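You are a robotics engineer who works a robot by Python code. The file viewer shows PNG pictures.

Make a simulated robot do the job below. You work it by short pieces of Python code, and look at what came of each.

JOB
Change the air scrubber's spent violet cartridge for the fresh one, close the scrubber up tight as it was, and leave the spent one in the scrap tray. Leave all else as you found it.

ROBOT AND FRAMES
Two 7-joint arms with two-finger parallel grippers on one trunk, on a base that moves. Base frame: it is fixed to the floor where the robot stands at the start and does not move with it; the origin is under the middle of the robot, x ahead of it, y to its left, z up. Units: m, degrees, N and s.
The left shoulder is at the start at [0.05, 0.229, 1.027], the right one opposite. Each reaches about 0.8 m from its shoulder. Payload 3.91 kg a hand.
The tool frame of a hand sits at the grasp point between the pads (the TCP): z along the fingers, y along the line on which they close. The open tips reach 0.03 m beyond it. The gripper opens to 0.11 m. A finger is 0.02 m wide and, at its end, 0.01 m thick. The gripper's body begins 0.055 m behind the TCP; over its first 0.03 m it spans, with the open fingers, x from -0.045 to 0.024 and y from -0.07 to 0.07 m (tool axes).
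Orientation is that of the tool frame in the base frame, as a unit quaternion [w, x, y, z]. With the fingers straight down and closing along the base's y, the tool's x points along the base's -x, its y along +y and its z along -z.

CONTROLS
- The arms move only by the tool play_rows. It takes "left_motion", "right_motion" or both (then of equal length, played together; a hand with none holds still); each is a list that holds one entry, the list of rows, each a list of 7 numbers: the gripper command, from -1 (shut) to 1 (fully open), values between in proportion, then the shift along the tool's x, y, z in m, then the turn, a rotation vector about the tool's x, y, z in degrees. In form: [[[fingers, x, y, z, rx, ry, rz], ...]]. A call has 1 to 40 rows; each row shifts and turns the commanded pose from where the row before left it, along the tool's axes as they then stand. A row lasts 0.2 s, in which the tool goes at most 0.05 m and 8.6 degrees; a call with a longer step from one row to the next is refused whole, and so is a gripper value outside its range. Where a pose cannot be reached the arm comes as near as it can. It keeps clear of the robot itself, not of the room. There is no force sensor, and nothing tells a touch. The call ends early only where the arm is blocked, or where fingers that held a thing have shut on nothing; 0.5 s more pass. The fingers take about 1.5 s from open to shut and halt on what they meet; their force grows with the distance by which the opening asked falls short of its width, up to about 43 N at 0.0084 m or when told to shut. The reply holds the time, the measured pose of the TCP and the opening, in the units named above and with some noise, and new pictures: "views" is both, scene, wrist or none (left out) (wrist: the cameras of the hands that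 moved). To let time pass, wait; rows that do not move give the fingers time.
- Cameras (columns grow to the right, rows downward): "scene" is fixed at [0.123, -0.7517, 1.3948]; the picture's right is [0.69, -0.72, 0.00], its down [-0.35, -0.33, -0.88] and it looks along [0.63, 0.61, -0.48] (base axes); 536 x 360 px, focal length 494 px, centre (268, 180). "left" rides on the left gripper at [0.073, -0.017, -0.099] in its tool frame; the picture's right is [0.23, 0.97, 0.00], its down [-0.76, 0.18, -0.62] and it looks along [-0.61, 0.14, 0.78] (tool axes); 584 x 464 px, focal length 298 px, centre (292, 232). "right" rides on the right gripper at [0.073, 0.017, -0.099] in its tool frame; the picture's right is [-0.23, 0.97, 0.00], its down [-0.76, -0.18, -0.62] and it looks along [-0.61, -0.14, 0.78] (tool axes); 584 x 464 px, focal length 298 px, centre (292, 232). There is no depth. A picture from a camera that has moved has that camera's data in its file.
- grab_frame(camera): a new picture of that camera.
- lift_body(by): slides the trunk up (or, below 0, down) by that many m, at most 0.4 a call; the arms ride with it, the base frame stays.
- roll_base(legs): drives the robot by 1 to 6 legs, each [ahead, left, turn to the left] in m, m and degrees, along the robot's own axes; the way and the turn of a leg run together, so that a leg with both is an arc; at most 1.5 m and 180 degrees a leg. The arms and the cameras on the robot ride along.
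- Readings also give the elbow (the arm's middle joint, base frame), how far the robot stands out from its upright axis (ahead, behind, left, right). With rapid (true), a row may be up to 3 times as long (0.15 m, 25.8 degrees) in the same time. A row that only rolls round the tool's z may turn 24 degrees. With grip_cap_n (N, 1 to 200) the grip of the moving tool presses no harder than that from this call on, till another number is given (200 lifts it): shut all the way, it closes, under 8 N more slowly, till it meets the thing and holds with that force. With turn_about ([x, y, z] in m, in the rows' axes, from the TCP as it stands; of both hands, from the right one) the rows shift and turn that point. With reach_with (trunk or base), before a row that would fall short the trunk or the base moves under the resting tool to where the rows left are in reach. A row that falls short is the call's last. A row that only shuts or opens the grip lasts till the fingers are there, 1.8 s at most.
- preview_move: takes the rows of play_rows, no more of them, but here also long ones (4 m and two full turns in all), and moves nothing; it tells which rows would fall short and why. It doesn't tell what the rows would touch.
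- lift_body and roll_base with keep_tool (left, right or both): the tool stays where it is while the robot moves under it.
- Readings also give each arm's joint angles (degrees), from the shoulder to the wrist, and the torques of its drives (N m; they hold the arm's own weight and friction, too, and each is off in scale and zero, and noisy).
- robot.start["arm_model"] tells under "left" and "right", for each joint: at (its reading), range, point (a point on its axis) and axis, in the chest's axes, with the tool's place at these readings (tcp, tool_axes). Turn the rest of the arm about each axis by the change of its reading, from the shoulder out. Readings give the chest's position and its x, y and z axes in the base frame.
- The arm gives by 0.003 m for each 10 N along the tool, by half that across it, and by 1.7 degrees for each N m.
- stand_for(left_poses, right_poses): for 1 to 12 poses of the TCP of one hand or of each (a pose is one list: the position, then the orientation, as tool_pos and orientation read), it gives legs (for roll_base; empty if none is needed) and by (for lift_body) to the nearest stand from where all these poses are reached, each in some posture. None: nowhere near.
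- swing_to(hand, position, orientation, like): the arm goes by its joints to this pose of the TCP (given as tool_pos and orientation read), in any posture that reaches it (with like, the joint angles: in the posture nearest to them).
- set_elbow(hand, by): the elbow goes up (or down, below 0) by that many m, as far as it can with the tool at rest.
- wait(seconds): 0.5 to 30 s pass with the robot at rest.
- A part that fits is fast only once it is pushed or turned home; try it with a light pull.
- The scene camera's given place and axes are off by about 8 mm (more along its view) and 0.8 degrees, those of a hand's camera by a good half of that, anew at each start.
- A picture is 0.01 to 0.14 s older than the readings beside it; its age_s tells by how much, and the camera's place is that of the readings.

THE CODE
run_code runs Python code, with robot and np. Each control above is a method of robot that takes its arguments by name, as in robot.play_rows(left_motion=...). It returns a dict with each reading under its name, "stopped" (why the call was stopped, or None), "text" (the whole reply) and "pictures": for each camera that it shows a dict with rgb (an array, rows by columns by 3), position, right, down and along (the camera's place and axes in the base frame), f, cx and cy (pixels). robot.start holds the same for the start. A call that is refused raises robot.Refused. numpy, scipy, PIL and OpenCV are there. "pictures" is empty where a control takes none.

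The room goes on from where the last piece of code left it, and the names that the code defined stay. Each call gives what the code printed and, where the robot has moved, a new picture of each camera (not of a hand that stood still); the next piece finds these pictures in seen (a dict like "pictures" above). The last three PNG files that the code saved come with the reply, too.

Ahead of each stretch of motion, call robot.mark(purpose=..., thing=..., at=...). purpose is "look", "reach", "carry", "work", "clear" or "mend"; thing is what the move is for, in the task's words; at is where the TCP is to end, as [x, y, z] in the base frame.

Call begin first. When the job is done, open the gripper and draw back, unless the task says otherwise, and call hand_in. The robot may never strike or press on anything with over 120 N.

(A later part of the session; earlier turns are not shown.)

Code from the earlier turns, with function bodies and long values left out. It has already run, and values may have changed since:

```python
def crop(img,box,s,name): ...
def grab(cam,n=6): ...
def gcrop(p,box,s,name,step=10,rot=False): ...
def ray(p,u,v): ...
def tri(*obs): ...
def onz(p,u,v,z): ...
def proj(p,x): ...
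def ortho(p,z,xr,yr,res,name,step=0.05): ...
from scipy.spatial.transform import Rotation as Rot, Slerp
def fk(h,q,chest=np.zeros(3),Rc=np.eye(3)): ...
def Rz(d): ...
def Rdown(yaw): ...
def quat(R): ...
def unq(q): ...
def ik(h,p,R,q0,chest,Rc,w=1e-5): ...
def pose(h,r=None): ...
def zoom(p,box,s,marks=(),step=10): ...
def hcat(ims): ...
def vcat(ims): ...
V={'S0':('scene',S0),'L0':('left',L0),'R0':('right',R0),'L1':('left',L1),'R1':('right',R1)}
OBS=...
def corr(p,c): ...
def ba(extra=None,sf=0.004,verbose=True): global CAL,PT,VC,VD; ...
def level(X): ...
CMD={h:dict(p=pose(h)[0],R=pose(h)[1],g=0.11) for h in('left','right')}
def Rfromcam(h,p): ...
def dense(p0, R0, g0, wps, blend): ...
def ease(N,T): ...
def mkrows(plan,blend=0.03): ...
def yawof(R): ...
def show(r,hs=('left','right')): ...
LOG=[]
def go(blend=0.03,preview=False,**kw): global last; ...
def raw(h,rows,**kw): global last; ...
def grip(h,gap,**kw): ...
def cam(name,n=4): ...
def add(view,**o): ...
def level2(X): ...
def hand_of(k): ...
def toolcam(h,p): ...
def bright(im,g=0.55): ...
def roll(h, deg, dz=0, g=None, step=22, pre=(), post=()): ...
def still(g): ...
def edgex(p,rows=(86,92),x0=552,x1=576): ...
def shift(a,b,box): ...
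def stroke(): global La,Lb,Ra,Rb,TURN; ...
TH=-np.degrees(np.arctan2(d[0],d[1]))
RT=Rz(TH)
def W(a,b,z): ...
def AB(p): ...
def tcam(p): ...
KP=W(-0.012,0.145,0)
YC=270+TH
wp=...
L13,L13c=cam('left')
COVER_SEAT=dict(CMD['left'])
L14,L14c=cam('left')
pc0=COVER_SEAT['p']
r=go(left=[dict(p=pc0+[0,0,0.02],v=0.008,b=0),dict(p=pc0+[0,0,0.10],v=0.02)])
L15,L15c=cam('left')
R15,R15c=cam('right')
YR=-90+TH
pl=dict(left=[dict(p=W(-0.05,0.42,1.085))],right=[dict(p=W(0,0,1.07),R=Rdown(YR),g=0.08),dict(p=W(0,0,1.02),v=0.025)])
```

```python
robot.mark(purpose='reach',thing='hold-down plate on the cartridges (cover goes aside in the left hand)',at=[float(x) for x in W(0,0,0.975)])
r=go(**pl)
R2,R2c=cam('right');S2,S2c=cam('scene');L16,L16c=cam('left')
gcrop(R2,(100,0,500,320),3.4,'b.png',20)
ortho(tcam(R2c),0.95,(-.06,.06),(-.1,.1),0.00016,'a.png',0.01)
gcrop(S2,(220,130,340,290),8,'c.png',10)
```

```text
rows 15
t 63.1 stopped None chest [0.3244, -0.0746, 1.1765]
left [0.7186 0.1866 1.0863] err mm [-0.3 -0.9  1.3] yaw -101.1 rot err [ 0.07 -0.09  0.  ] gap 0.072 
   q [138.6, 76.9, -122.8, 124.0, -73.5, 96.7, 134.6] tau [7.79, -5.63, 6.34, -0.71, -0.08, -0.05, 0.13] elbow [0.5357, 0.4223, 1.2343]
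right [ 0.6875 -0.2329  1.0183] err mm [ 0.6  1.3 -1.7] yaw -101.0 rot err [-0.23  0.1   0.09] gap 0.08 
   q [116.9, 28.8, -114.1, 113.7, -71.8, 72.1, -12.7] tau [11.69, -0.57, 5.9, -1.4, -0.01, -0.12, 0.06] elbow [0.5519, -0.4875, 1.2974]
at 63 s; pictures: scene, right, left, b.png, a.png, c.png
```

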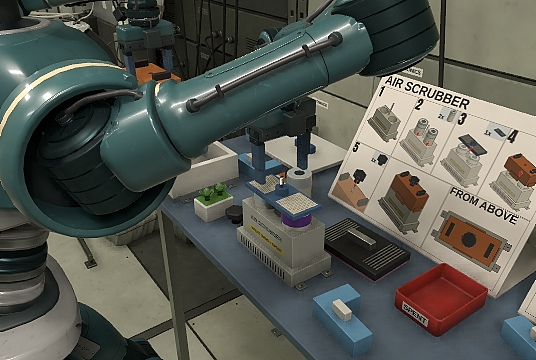

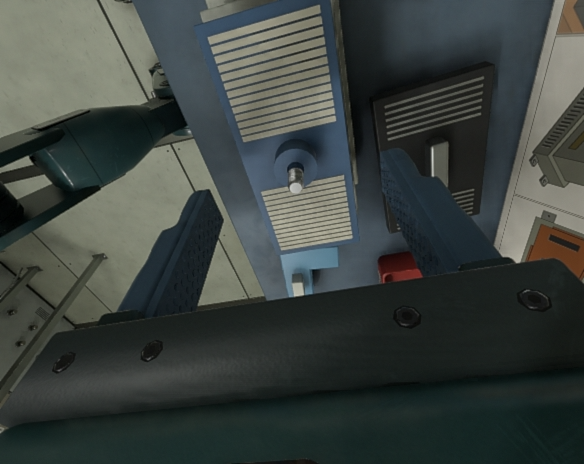

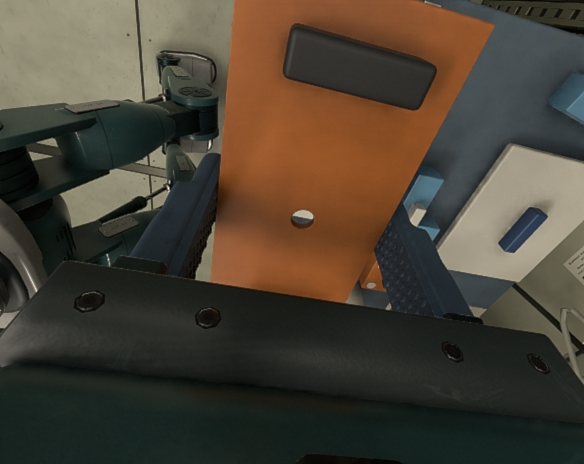

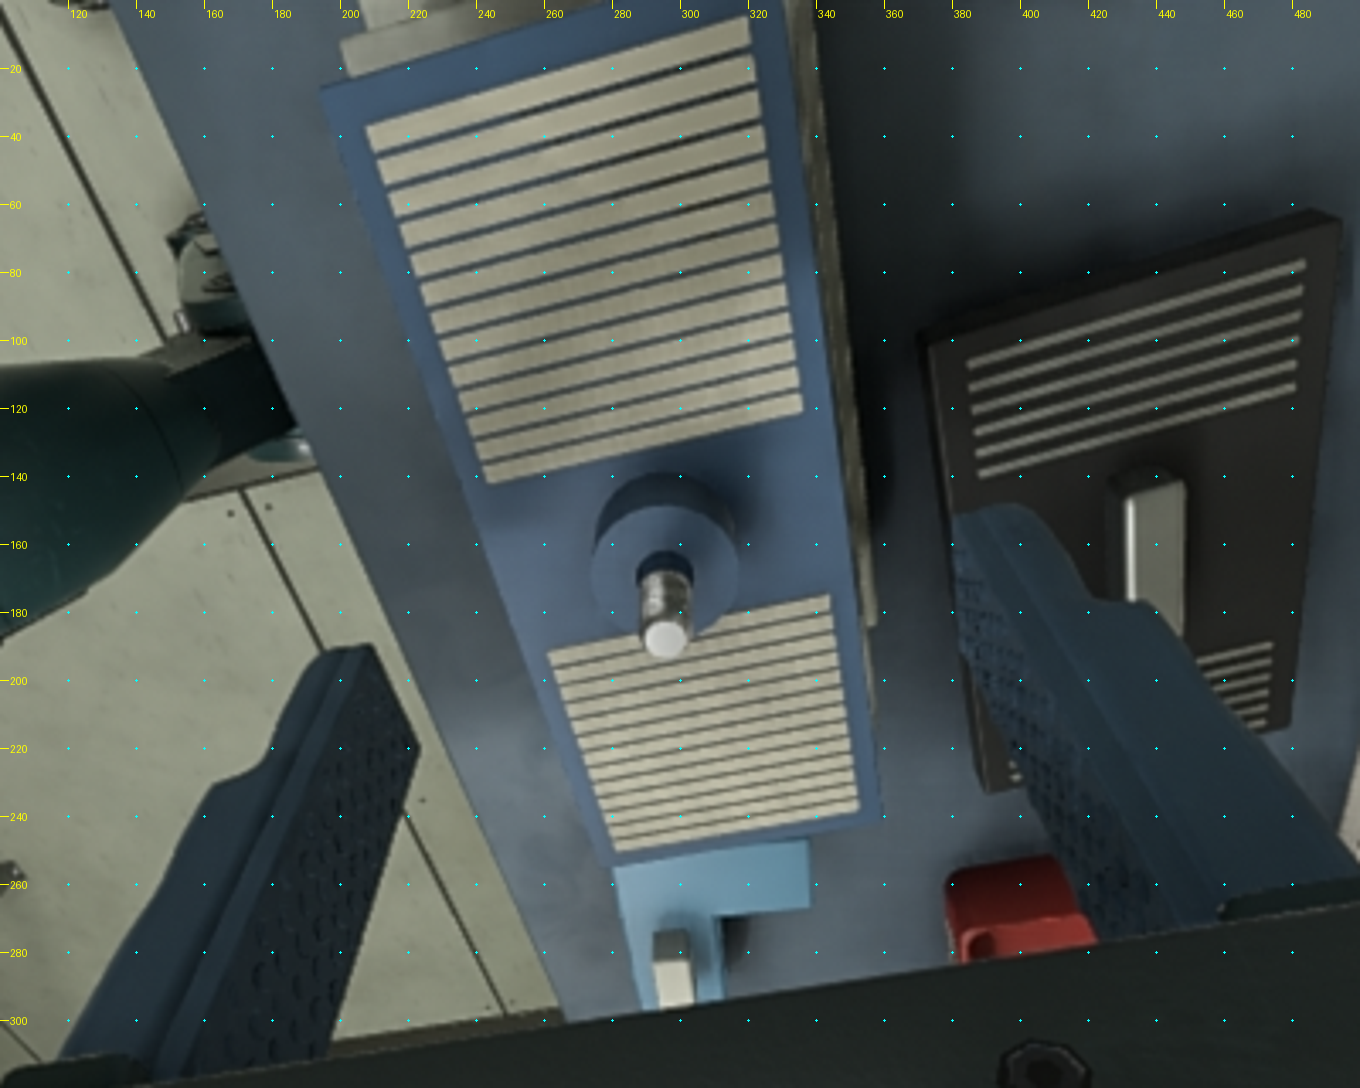

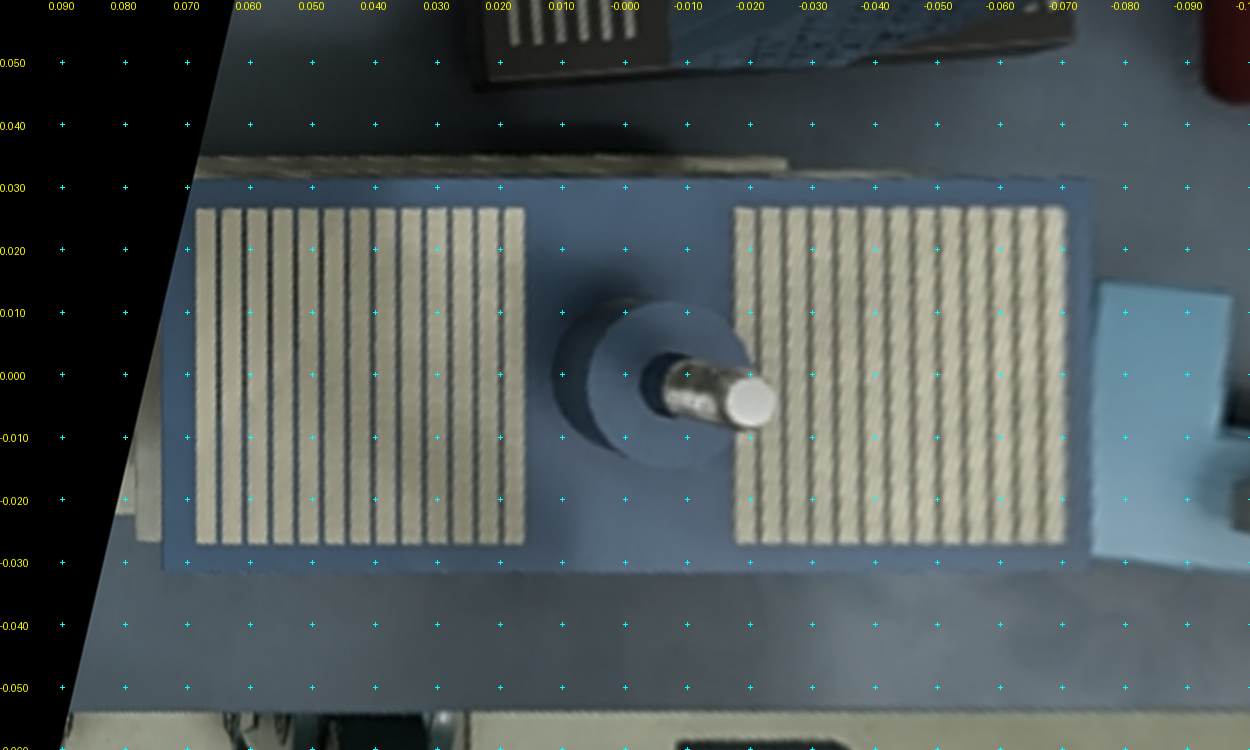

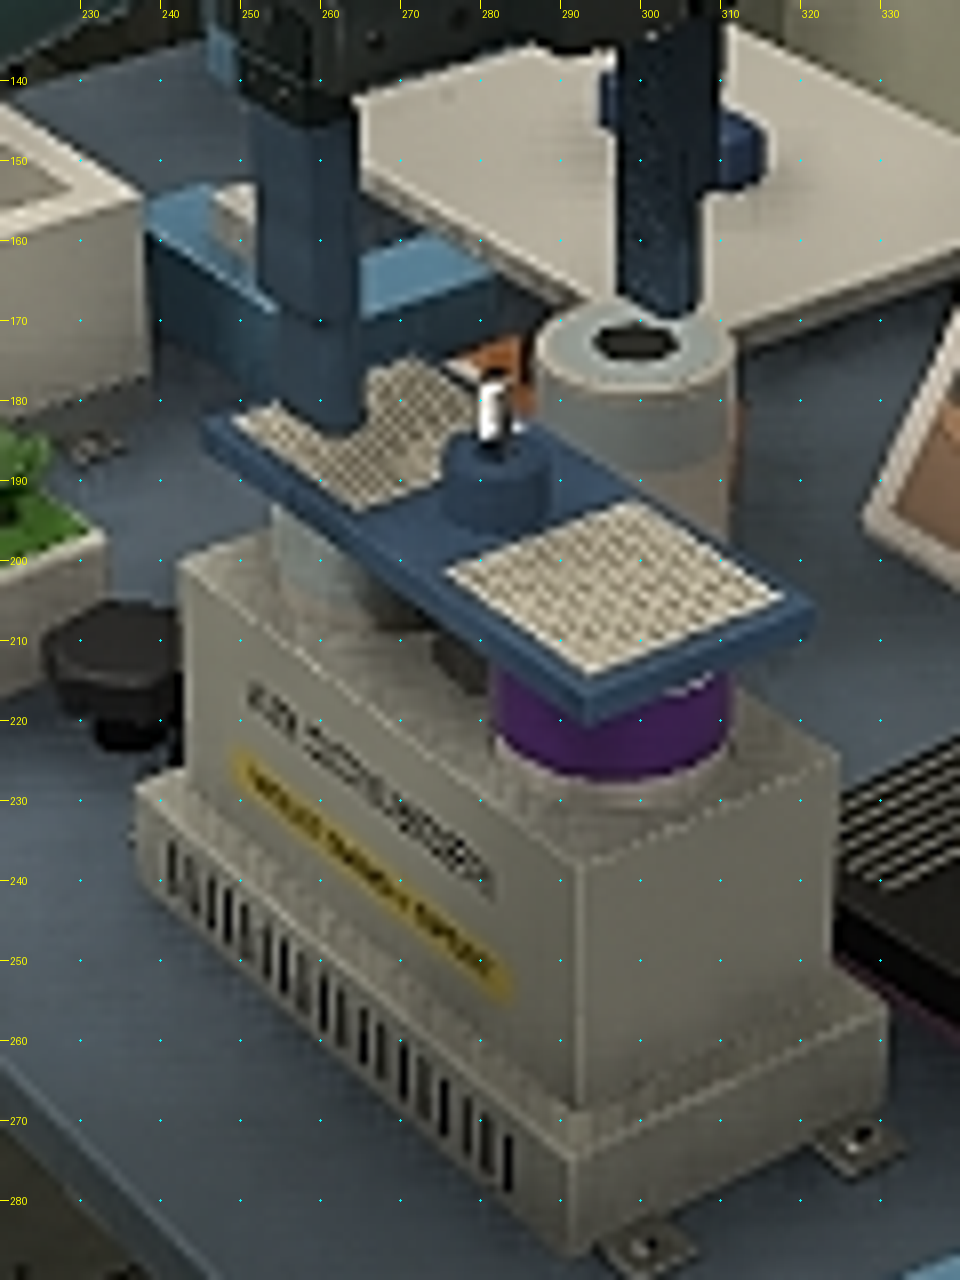

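```python
V['R2']=('right',R2);V['S2']=('scene',S2);V['R15']=('right',R15);V['L13']=('left',L13)
add('R2',g1=(207.6,37),g3=(243.2,142.4),g4=(336,121),g5=(261,191.8),g6=(344,174.6),g7=(281.5,251),g8=(352.8,238),stud=(295.6,187.8),blkBL=(494.6,64),blkBR=(479.3,213.3),La=(280.6,255.3),Ld=(337.8,246.6),Le=(338,266.6))
add('S0',g1=(248.3,182.3),g3=(264.3,193.8),g5=(275,201.3),g6=(298.8,192.5),g7=(293.8,214.3),g8=(317.9,204.5))
add('R15',g7=(489.7,57.7),g8=(481.4,111.8),g5=(547.3,44.3),boltFR=(416.5,44.1),boltBR=(415.5,91))
add('L13',stud=(302.4,240.6),cBL=(494.2,22.8),blkBL=(483.4,170.5))
del V['S2']
def level3(X):
    z=np.array([X[n][2] for n in('g1','g3','g5','g6','g7','g8')])
    return np.r_[level2(X),(z-z.mean())/0.0003,((X['cBL']+X['cFR']+X['cFL']+X['cBR'])/4-X['stud'])[:2]/0.0003]
del OBS['g4']
ba(level3)
for n in('g1','g3','g5','g6','g7','g8','stud','fresh','boltFR','cFR','clFR'):print(n,AB(PT[n]))
t,R=hand_of('R2');print('hand',AB(t),yawof(R),R[:,2],AB(CMD['right']['p']))
S=VC['S0']
for z in np.arange(0.938,0.972,0.004):print(round(z,3),proj(S,W(-0.0315,-0.074,z)),proj(S,W(0,0,z)),proj(VC['R2'],W(0,0,z)))
PP=W(0.055,0.192,0)
go(right=[dict(p=W(0,0,0.982),b=0),dict(p=W(0,0,1.06)),dict(p=PP+[0,0,1.06]),dict(p=PP+[0,0,0.86],b=0)],preview=True)
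```

```text
cost 81.1078824462565 tip [-0.0004  0.0011]
[[-0.0032  0.0014  0.004   0.0059 -0.0027  0.0123  0.0018]
 [-0.0032 -0.0012 -0.     -0.0022 -0.0077 -0.0007  0.0022]
 [-0.0007  0.0001  0.002   0.0017 -0.0073 -0.0003  0.0012]]
res boltFR L0 [0.0694 1.0519]
res La R2 [-0.7715 -3.358 ]
g1 [-0.0261  0.0682  0.9529]
g3 [-0.0266  0.0167  0.9529]
g5 [-0.0263 -0.0164  0.953 ]
g6 [ 0.0263 -0.0163  0.9529]
g7 [-0.0263 -0.0683  0.953 ]
g8 [ 0.0263 -0.0678  0.9529]
stud [-0.      0.0002  0.9863]
fresh [0.1194 0.0995 0.9145]
boltFR [-0.0307 -0.0978  0.8233]
cFR [-0.036  -0.0781  0.9723]
clFR [-0.0359 -0.0772  0.9141]
hand [0.0002 0.0017 1.0193] -100.98462232272344 [-0.0018 -0.0059 -1.    ] [0.   0.   1.02]
0.938 [293.0307 224.526 ] [281.65   200.2397] [295.5448 149.0115]
0.942 [293.0594 222.4916] [281.6519 198.3124] [295.5687 151.6622]
0.946 [293.0883 220.4477] [281.6539 196.3769] [295.5934 154.4047]
0.95 [293.1172 218.3943] [281.6559 194.433 ] [295.619  157.2437]
0.954 [293.1464 216.3312] [281.6579 192.4806] [295.6455 160.1845]
0.958 [293.1756 214.2584] [281.6599 190.5198] [295.673  163.2327]
0.962 [293.205  212.1757] [281.6619 188.5505] [295.7015 166.3942]
0.966 [293.2345 210.0833] [281.6639 186.5726] [295.7311 169.6754]
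0.97 [293.2642 207.9809] [281.666 184.586] [295.7618 173.0834]
14 every row is in reach
at 63 s; pictures: scene
```

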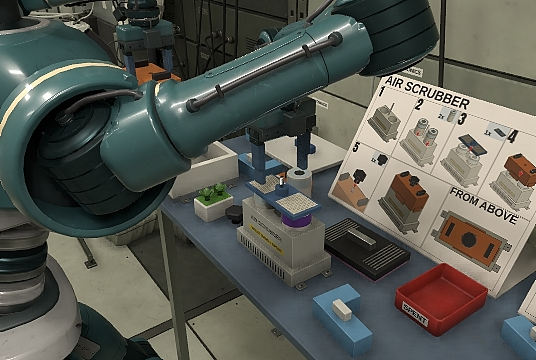

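```python
del OBS['La']['R2']
CMD['right']['p']=CMD['right']['p']+RT@np.array([0.0002,0.0014,-0.0006])
robot.mark(purpose='reach',thing='hold-down plate',at=[float(x) for x in W(0,0,0.9848)])
r=go(right=[dict(p=W(0,0,0.9848),g=0.036,v=0.015)])
R3,R3c=cam('right');S3,S3c=cam('scene')
hcat([zoom(S3,(255,160,310,215),12),ortho(toolcam('right',R3),0.0188,(-.033,.033),(-.033,.033),0.0001,None,0.01)]).save('a.png')
```

```text
rows 4
t 64.3 stopped None chest [0.3243, -0.0746, 1.1765]
right [ 0.6858 -0.2347  0.9847] err mm [-1.1 -0.5 -0.1] yaw -101.0 rot err [-0.23  0.1   0.09] gap 0.0364 
   q [113.3, 28.3, -116.6, 114.1, -76.4, 68.9, -11.2] tau [11.71, -0.88, 6.12, -1.49, 0.03, -0.08, 0.01] elbow [0.5632, -0.4875, 1.2784]
at 64 s; pictures: scene, right, a.png
```

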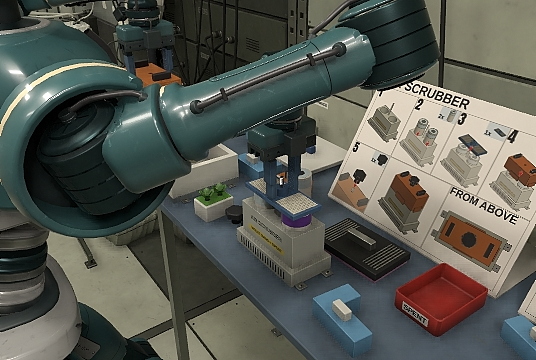

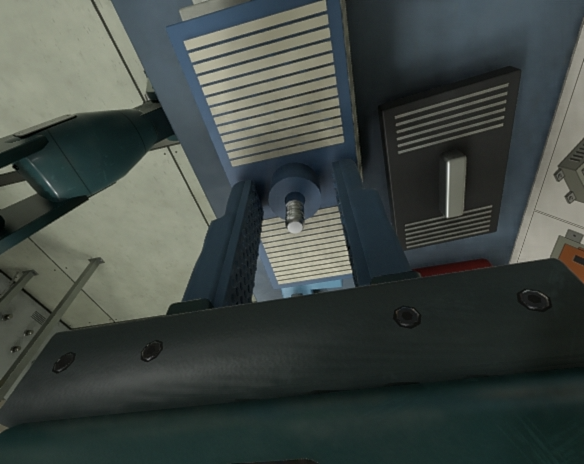

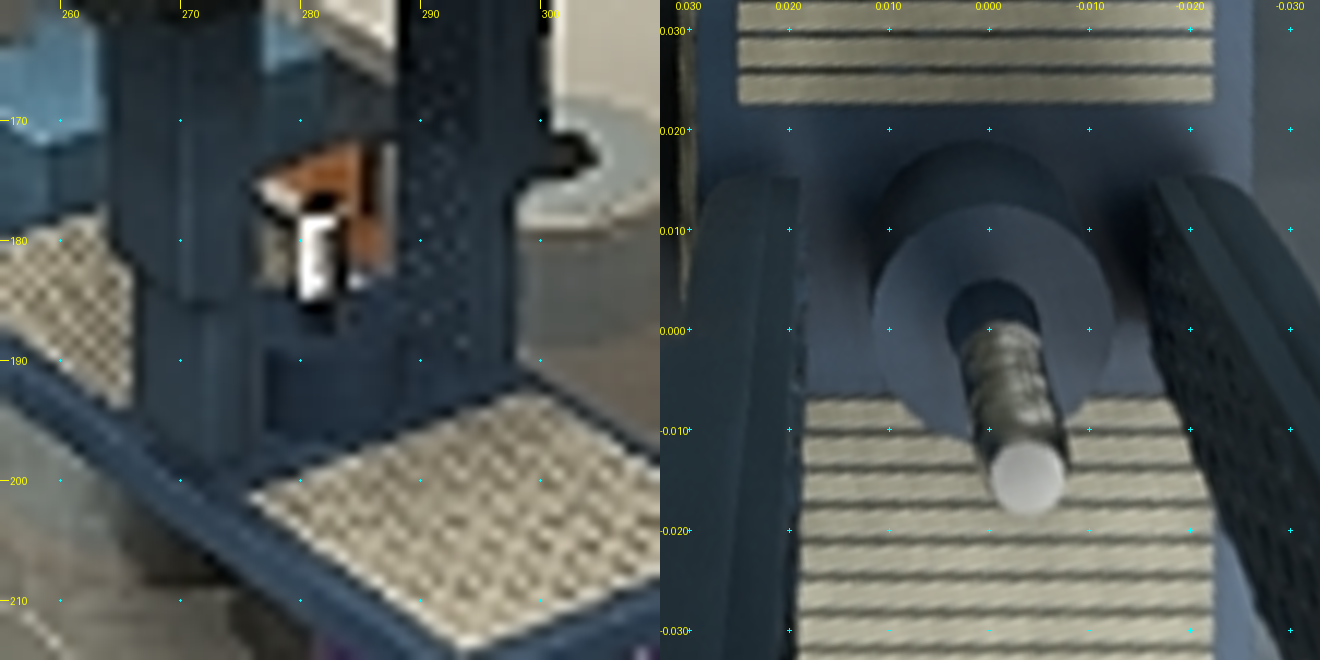

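```python
robot.mark(purpose='carry',thing='hold-down plate (set aside on the bench)',at=[float(PP[0]),float(PP[1]),0.86])
r=raw('right',[[0.03/0.055-1,0,-0.0004,0,0,0,0],still(-1)])
PLATE_SEAT=dict(CMD['right']);PLATE_SEAT_r=r;R16,R16c=cam('right')
assert 0.019<r['right_finger_gap']<0.026
pp0=PLATE_SEAT['p']
r=go(right=[dict(p=pp0+[0,0,0.048],v=0.014,b=0),dict(p=pp0+[0,0,0.075],v=0.025,b=0.015),dict(p=PP+[0,0,1.04],b=0.04),dict(p=PP+[0,0,0.885],v=0.03)])
R17,R17c=cam('right');S4,S4c=cam('scene')
print(shift(R16,R17,(200,40,330,140)))
zoom(S4,(180,130,330,240),8).save('a.png')
```

```text
t 65.3 stopped None chest [0.3243, -0.0746, 1.1765]
right [ 0.6858 -0.2347  0.9846] err mm [-0.7 -0.5 -0.2] yaw -101.1 rot err [ 0.15 -0.18  0.  ] gap 0.0221 
   q [113.3, 28.7, -116.6, 114.5, -76.8, 68.5, -11.1] tau [11.87, -0.71, 5.94, -1.23, 0.01, -0.08, 0.05] elbow [0.5621, -0.4874, 1.2783]
rows 16
t 69.0 stopped None chest [0.3243, -0.0746, 1.1763]
right [ 0.7771 -0.0586  0.8838] err mm [-0.9 -2.2 -1.2] yaw -101.1 rot err [-0.07  0.09  0.  ] gap 0.0221 
   q [95.9, -10.3, -118.9, 69.5, -72.6, 64.7, -15.3] tau [13.86, 0.11, 5.44, -1.8, -0.07, -0.17, 0.09] elbow [0.6389, -0.294, 1.2008]
[ 0.3899 -0.0813]
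at 69 s; pictures: scene, right, a.png
```

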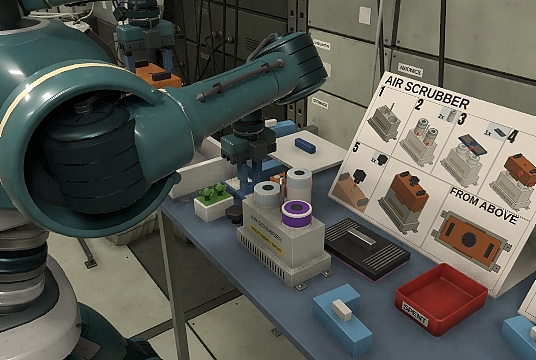

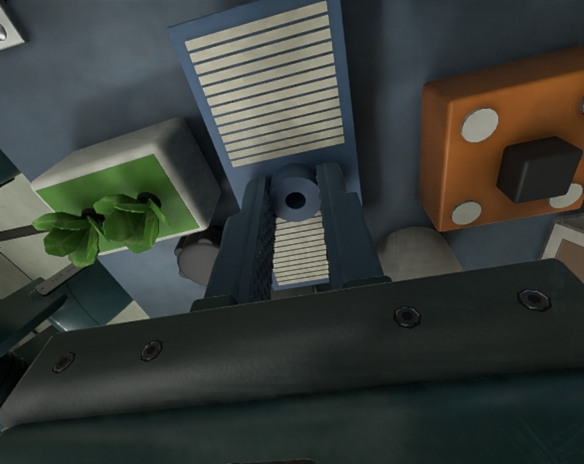

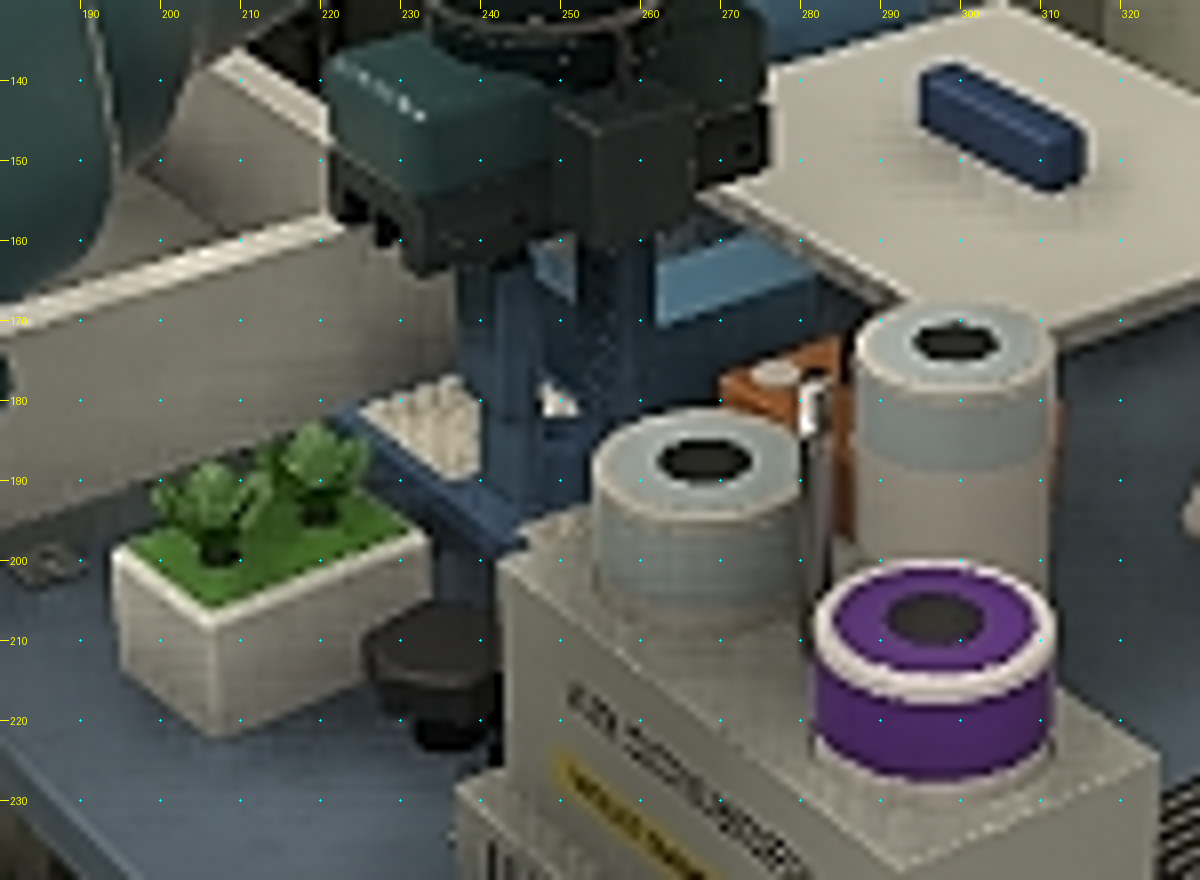

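```python
r=go(right=[dict(p=PP+[0,0.001,0.8585],v=0.01)])
R18,R18c=cam('right')
print(shift(R17,R18,(200,40,330,140)))
for z in(0.943,0.9455,0.948):print(z,AB(onz(VC['S0'],268,187.6,z)),AB(onz(VC['S0'],296.8,207.4,z)))
print(np.linalg.norm(onz(VC['S0'],281.5,208.5,0.944)-onz(VC['S0'],312,208.5,0.944)))
```

```text
rows 5
t 70.2 stopped None chest [0.3241, -0.0747, 1.1763]
right [ 0.7774 -0.0561  0.8599] err mm [-0.6 -0.7  1.4] yaw -101.1 rot err [ 0.07 -0.09  0.  ] gap 0.0221 
   q [92.9, -11.2, -120.5, 67.6, -74.2, 62.7, -15.4] tau [13.13, 0.22, 4.84, -0.89, 0.06, -0.04, 0.08] elbow [0.6391, -0.2882, 1.1782]
[ 0.0078 -0.004 ]
0.943 [0.0019 0.045  0.943 ] [ 0.0017 -0.0416  0.943 ]
0.9455 [-0.0007  0.0413  0.9455] [-0.0009 -0.0448  0.9455]
0.948 [-0.0032  0.0376  0.948 ] [-0.0034 -0.048   0.948 ]
0.05225132765088425
at 70 s; pictures: scene, right
```

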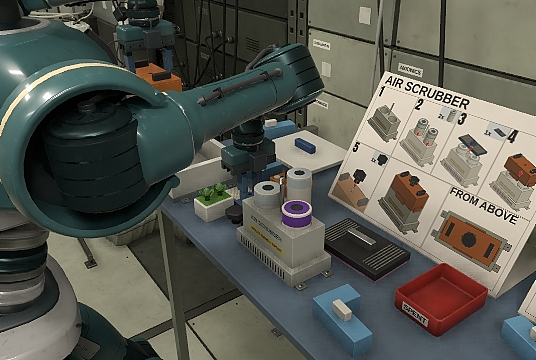

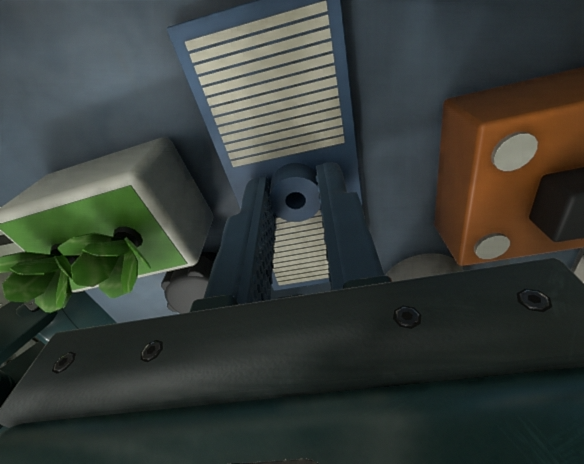

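```python
robot.mark(purpose='clear',thing='hold-down plate',at=[float(PP[0]),float(PP[1]),0.89])
r=raw('right',[[0.036/0.055-1,0,0,-0.001,0,0,0],still(0.036/0.055-1)])
PLATE_PARK=dict(CMD['right']);PLATE_PARK_r=r;R19,R19c=cam('right')
s=shift(R18,R19,(200,40,330,140));print(s)
assert r['right_finger_gap']>0.033 and np.abs(s).max()<4
robot.mark(purpose='reach',thing='spent violet cartridge',at=[float(x) for x in W(0,-0.043,0.95)])
q0=CMD['right']['p']
r=go(right=[dict(p=q0+[0,0,0.025],v=0.02,b=0),dict(p=PP+[0,0,1.035],g=0.068,b=0.06),dict(p=W(0,-0.043,1.035),g=0.07,b=0.025),dict(p=W(0,-0.043,0.951),g=0.068,v=0.02)])
R20,R20c=cam('right');S5,S5c=cam('scene')
hcat([zoom(S5,(265,175,330,240),10),ortho(toolcam('right',R20),r['right_tool_pos'][2]-0.9445,(-.04,.08),(-.045,.045),0.00012,None,0.01)]).save('a.png')
```

```text
t 71.1 stopped None chest [0.3243, -0.0746, 1.1763]
right [ 0.7772 -0.0563  0.8605] err mm [-0.8 -0.9  1. ] yaw -101.1 rot err [ 0.07 -0.09  0.  ] gap 0.0362 
   q [93.0, -11.2, -120.4, 67.7, -74.2, 62.7, -15.3] tau [14.35, 0.42, 5.64, -1.2, 0.08, 0.01, 0.04] elbow [0.6394, -0.2879, 1.1857]
[ 0.6787 -0.0866]
rows 16
t 74.7 stopped None chest [0.3243, -0.0743, 1.1789]
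right [ 0.6782 -0.2772  0.9512] err mm [-0.4 -0.8  0.2] yaw -101.1 rot err [0. 0. 0.] gap 0.0681 
   q [111.7, 35.0, -122.4, 117.5, -82.4, 64.9, -13.8] tau [11.18, -1.43, 5.96, -0.96, 0.1, 0.02, 0.0] elbow [0.5455, -0.52, 1.2638]
at 75 s; pictures: scene, right, a.png
```

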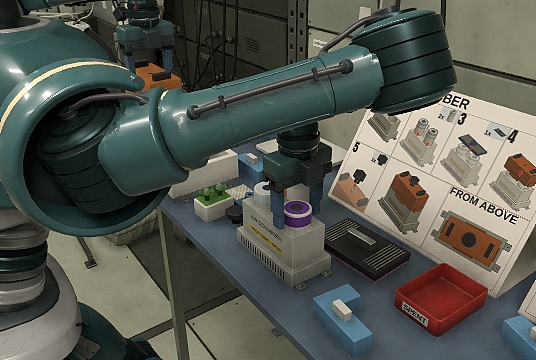

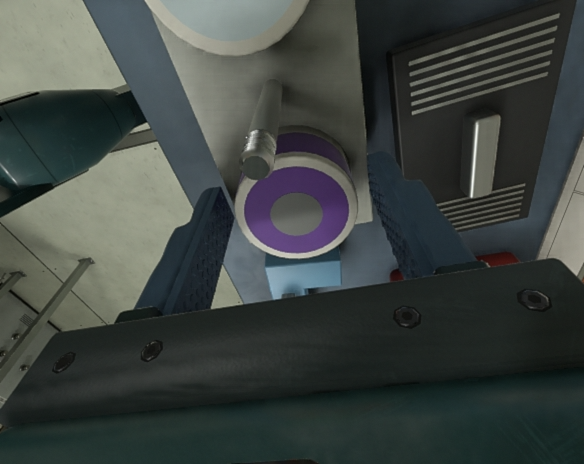

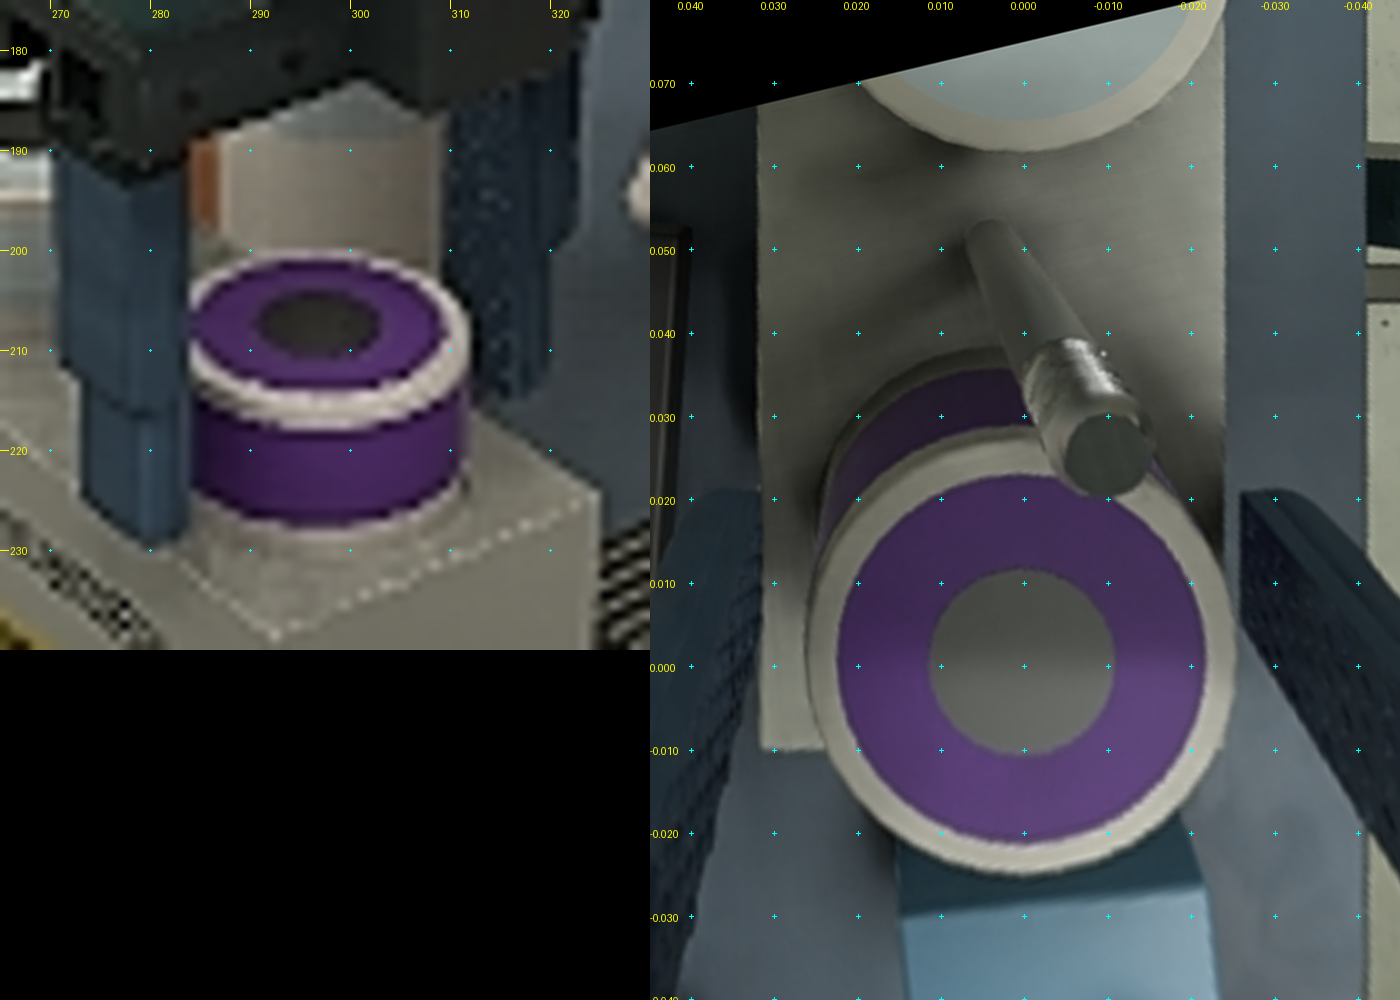

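```python
tc=[tri((VC['S0'],*a),(VC['L1'],*b),(VC['R1'],*c))[0] for a,b,c in[((439.5,321.5),(5,14),(282,153.5)),((397,290),(70.5,29),(334.5,142)),((444,263),(85,116),(343.5,206.5)),((487,289.5),(31,103.5),(297.5,215))]]
print([AB(t) for t in tc]);TR=np.mean(tc,0);print(AB(TR));TR[2]=0
robot.mark(purpose='carry',thing='spent violet cartridge to the scrap tray',at=[float(TR[0]),float(TR[1]),0.924])
r=raw('right',[[0.058/0.055-1,0.0006,0.0002,0,0,0,0],still(-1)])
CART_SEAT=dict(CMD['right']);CART_SEAT_r=r;R21,R21c=cam('right')
assert 0.047<r['right_finger_gap']<0.054
pk0=CART_SEAT['p']
r=go(right=[dict(p=pk0+[0,0,0.074],v=0.016)])
CART_UP=dict(CMD['right']);CART_UP_r=r;R22,R22c=cam('right');S6,S6c=cam('scene')
print(shift(R21,R22,(262,185,340,250)))
zoom(S6,(255,130,335,245),9).save('a.png')
```

```text
[array([ 0.0671, -0.3063,  0.8513]), array([ 0.0654, -0.2235,  0.8539]), array([ 0.184 , -0.2244,  0.8553]), array([ 0.1854, -0.3066,  0.8528])]
[ 0.1255 -0.2652  0.8533]
t 76.1 stopped None chest [0.3243, -0.0743, 1.1789]
right [ 0.6781 -0.2766  0.9519] err mm [-0.9 -0.7  0.9] yaw -101.1 rot err [0. 0. 0.] gap 0.051 
   q [111.6, 34.8, -122.3, 117.2, -82.4, 65.0, -13.8] tau [11.73, -1.27, 5.94, -0.89, 0.0, -0.12, 0.05] elbow [0.5464, -0.5169, 1.2632]
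rows 7
t 78.1 stopped None chest [0.3244, -0.0743, 1.1789]
right [ 0.6789 -0.2768  1.0257] err mm [-0.1 -0.9  0.7] yaw -101.1 rot err [0. 0. 0.] gap 0.051 
   q [118.8, 37.2, -115.8, 117.3, -72.7, 73.6, -17.1] tau [11.36, -1.47, 6.24, -1.74, -0.06, -0.19, 0.04] elbow [0.5247, -0.52, 1.2939]
[-0.0345  0.168 ]
at 78 s; pictures: scene, right, a.png
```

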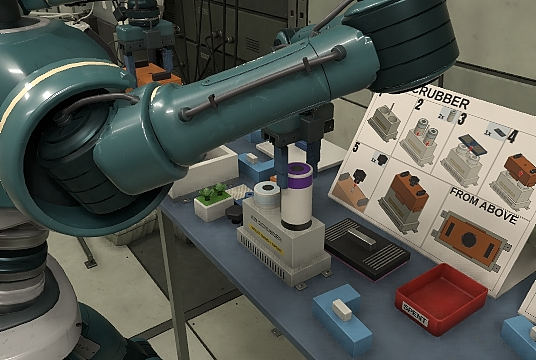

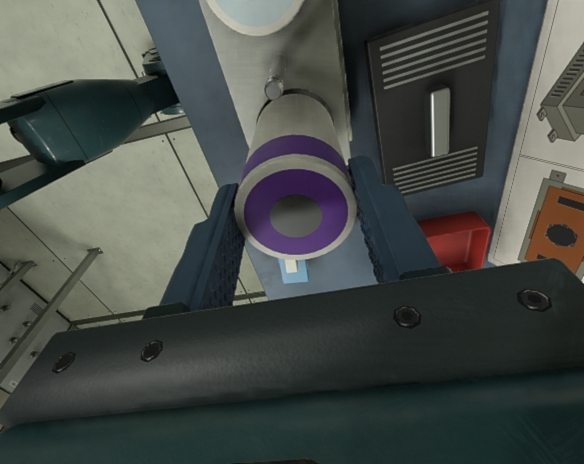

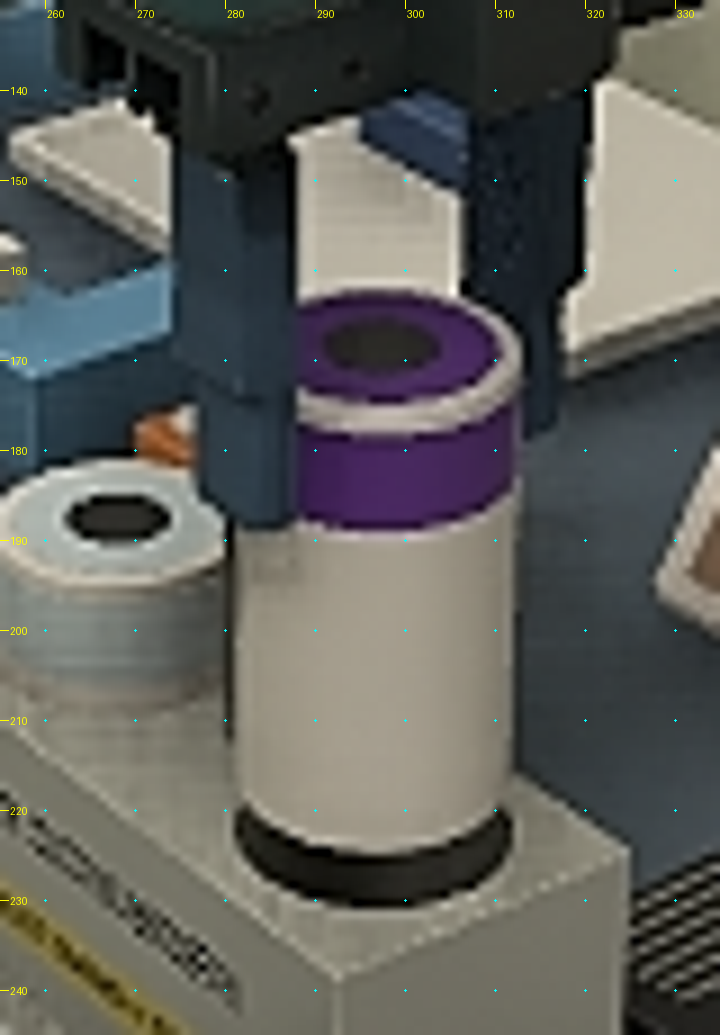

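```python
r=go(right=[dict(p=pk0+[0,0,0.09],v=0.02,b=0.015),dict(p=TR+[0,0,1.02],b=0.05),dict(p=TR+[0,0,0.94],v=0.03,b=0),dict(p=TR+[0,0,0.9225],v=0.009)])
R23,R23c=cam('right');S7,S7c=cam('scene')
print(shift(R22,R23,(262,185,340,250)))
hcat([zoom(S7,(385,210,500,345),6),zoom(S7,(245,165,335,245),8)]).save('a.png')
```

```text
rows 13
t 81.0 stopped None chest [0.3237, -0.0745, 1.1777]
right [ 0.7579 -0.5196  0.9256] err mm [-1.  -1.   3.1] yaw -101.2 rot err [-0.02 -0.16 -0.07] gap 0.051 
   q [104.5, 52.4, -123.8, 83.6, -78.1, 69.2, -63.2] tau [11.66, -2.94, 5.91, -1.14, 0.02, -0.29, 0.03] elbow [0.4838, -0.5794, 1.2169]
[-0.2886  0.0808]
at 81 s; pictures: scene, right, a.png
```

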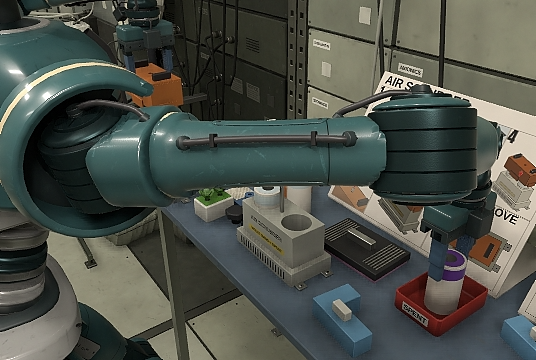

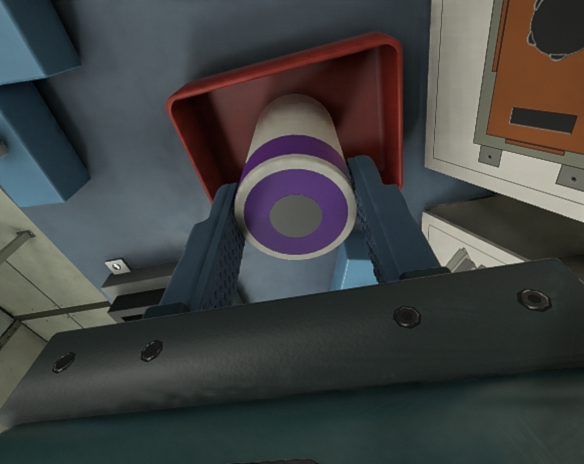

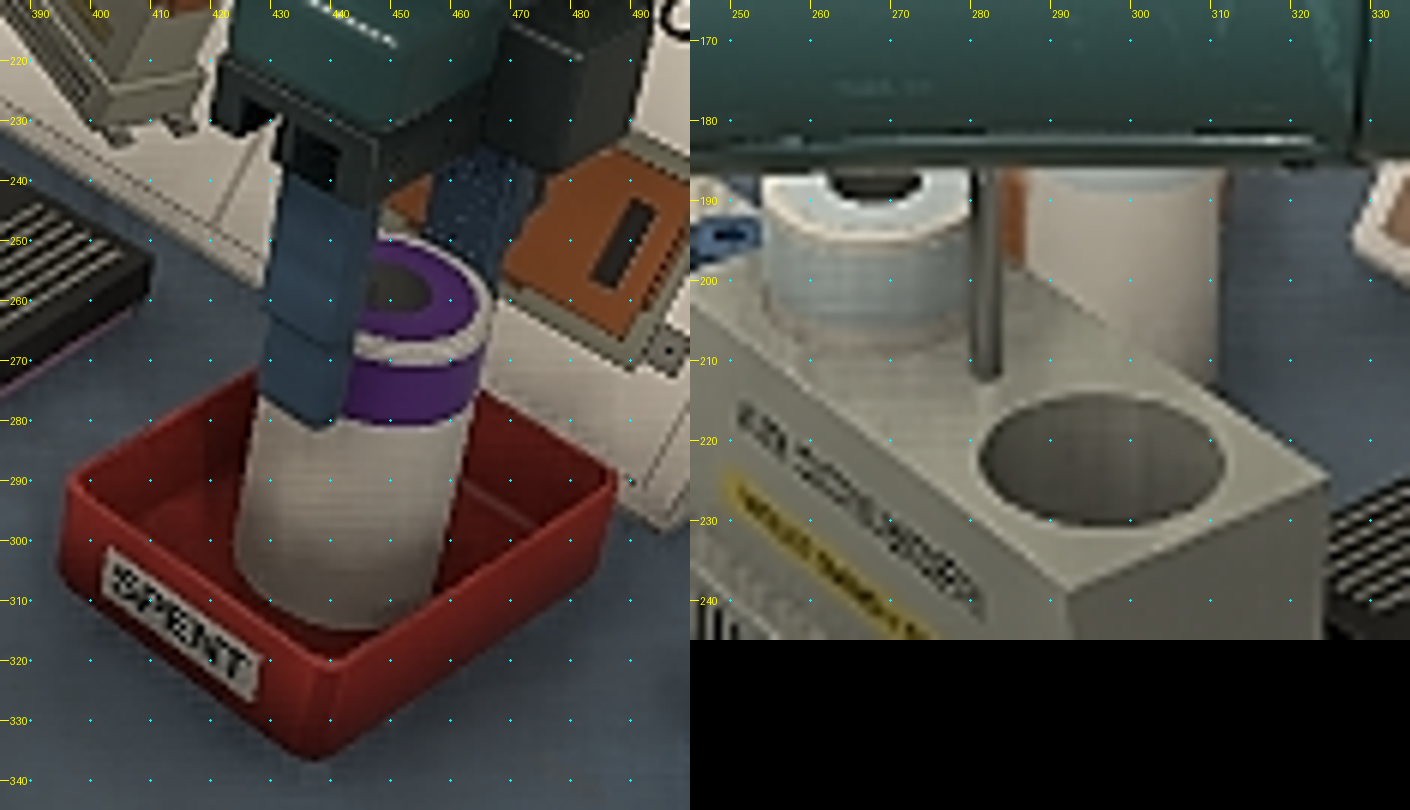

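```python
robot.mark(purpose='clear',thing='spent violet cartridge',at=[float(TR[0]),float(TR[1]),0.98])
G68=0.068/0.055-1
r=raw('right',[[G68,0,0,-0.002,0,0,0],still(G68)])
assert r['right_finger_gap']>0.064
FR=W(0.1194,0.1003,0)
robot.mark(purpose='reach',thing='fresh cartridge',at=[float(FR[0]),float(FR[1]),0.921])
r=go(right=[dict(p=TR+[0,0,0.955],v=0.02,b=0),dict(p=TR+[0,0,0.99],b=0.03),dict(p=FR+[0,0,0.99],b=0.03),dict(p=FR+[0,0,0.921],v=0.02)])
R24,R24c=cam('right');S8,S8c=cam('scene')
hcat([ortho(toolcam('right',p),0.0067,(-.04,.05),(-.04,.04),0.00012,None,0.01) for p in(R21,R24)]).save('a.png')
```

```text
t 81.5 stopped None chest [0.3241, -0.0737, 1.1784]
right [ 0.7583 -0.5196  0.9252] err mm [-0.6 -1.   0.7] yaw -101.1 rot err [-0.07  0.09  0.  ] gap 0.0676 
   q [104.5, 52.4, -123.8, 83.6, -78.1, 69.3, -63.1] tau [13.46, -1.78, 6.38, -0.85, 0.0, -0.03, 0.09] elbow [0.4818, -0.5792, 1.216]
rows 16
t 85.1 stopped None chest [0.3239, -0.0752, 1.1769]
right [ 0.8235 -0.1595  0.921 ] err mm [ 0.1 -0.6  0. ] yaw -101.2 rot err [-0.07  0.09 -0.07] gap 0.0676 
   q [98.7, 3.5, -117.0, 71.1, -72.2, 68.5, -27.3] tau [15.17, 0.1, 5.72, -1.67, 0.01, -0.11, 0.02] elbow [0.633, -0.3696, 1.2154]
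at 85 s; pictures: scene, right, a.png
```

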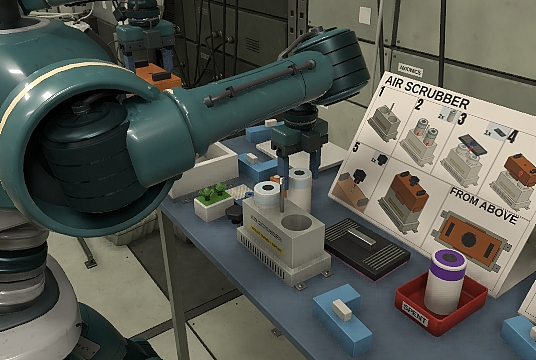

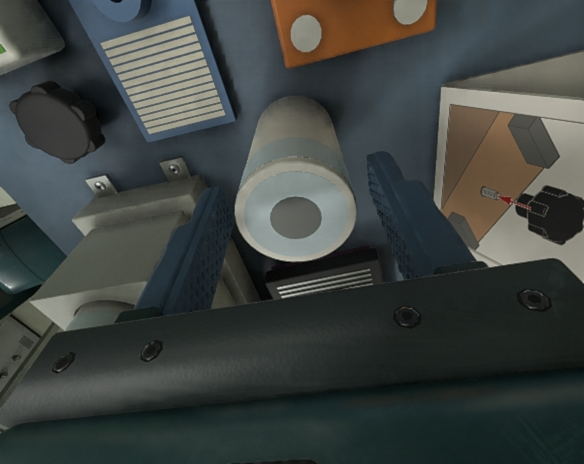

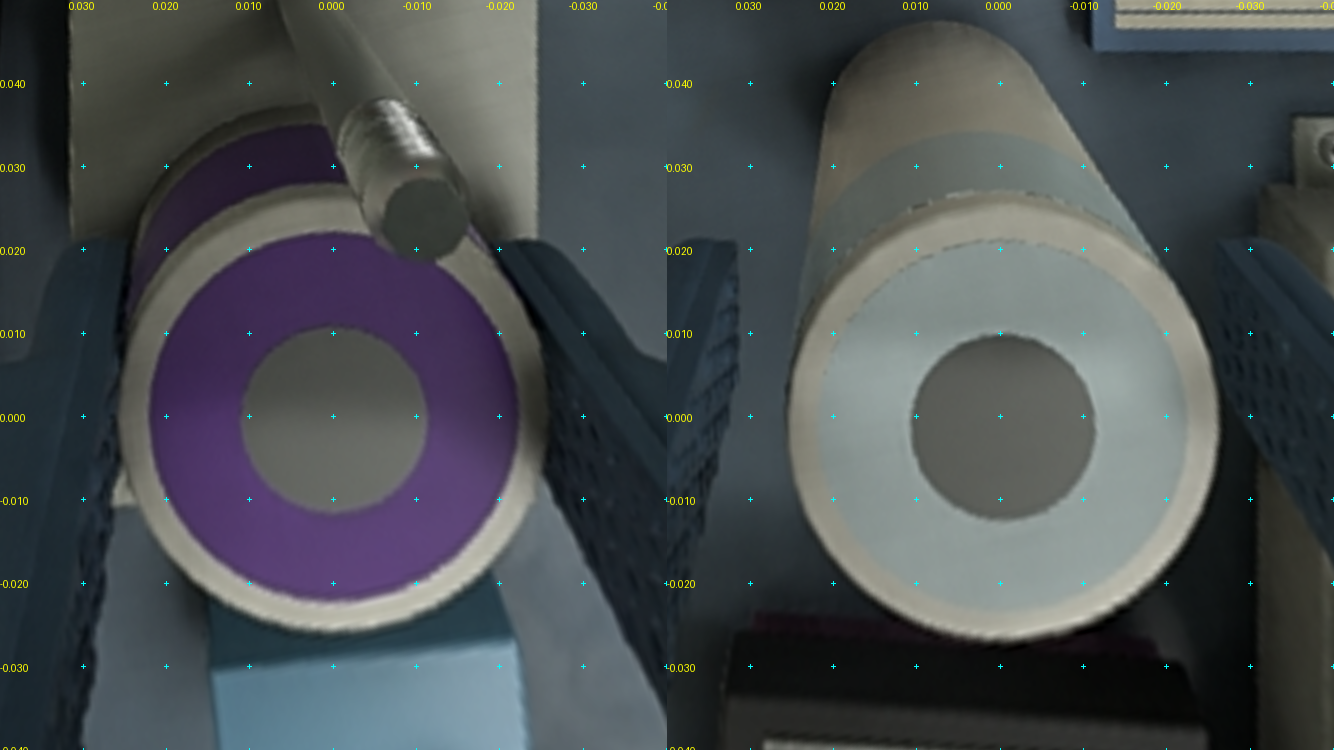

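```python
robot.mark(purpose='carry',thing='fresh cartridge into the scrubber',at=[float(x) for x in pk0])
r=raw('right',[[0.058/0.055-1,-0.0009,-0.0003,0,0,0,0],still(-1)])
R25,_=cam('right')
assert 0.047<r['right_finger_gap']<0.054
q0=CMD['right']['p']
r=go(right=[dict(p=q0+[0,0,0.06],v=0.025,b=0.03),dict(p=W(0.10,-0.045,1.045),b=0.05),dict(p=pk0+[0,0,0.094],v=0.03,b=0.012),dict(p=CART_UP['p'],v=0.012)])
R26,R26c=cam('right');S9,S9c=cam('scene')
print(CART_UP_r['right_tool_pos'])
hcat([zoom(p,(265,150,325,240),11) for p in(S6,S9)]).save('a.png')
hcat([zoom(p,(220,60,370,270),4.5) for p in(R22,R26)]).save('b.png')
print('stud',shift(R22,R26,(258,60,290,100)),'left cart',shift(R22,R26,(205,2,310,42)),'scene bottom',shift(S6,S9,(276,212,318,234)))
```

```text
t 86.5 stopped None chest [0.3238, -0.0752, 1.1769]
right [ 0.822  -0.1594  0.9215] err mm [-1.   0.3  0.5] yaw -101.2 rot err [ 0.02  0.16 -0.07] gap 0.0508 
   q [98.7, 3.6, -116.9, 71.2, -72.2, 68.6, -27.4] tau [15.37, 0.23, 5.76, -1.56, 0.03, -0.06, 0.04] elbow [0.6308, -0.3676, 1.2149]
rows 12
t 89.2 stopped None chest [0.3229, -0.0748, 1.1761]
right [ 0.6776 -0.2761  1.0244] err mm [-1.4 -0.2 -0.6] yaw -101.2 rot err [ 0.02  0.16 -0.07] gap 0.0508 
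   q [120.0, 36.8, -116.9, 117.2, -71.8, 73.0, -17.6] tau [11.36, -1.6, 6.34, -1.69, -0.05, -0.17, 0.08] elbow [0.5241, -0.5164, 1.2968]
[0.6789, -0.2768, 1.0257]
stud [-0.1856 -0.5025] left cart [-0.3174 -1.2811] scene bottom [0.227  0.1622]
at 89 s; pictures: scene, right, a.png, b.png
```

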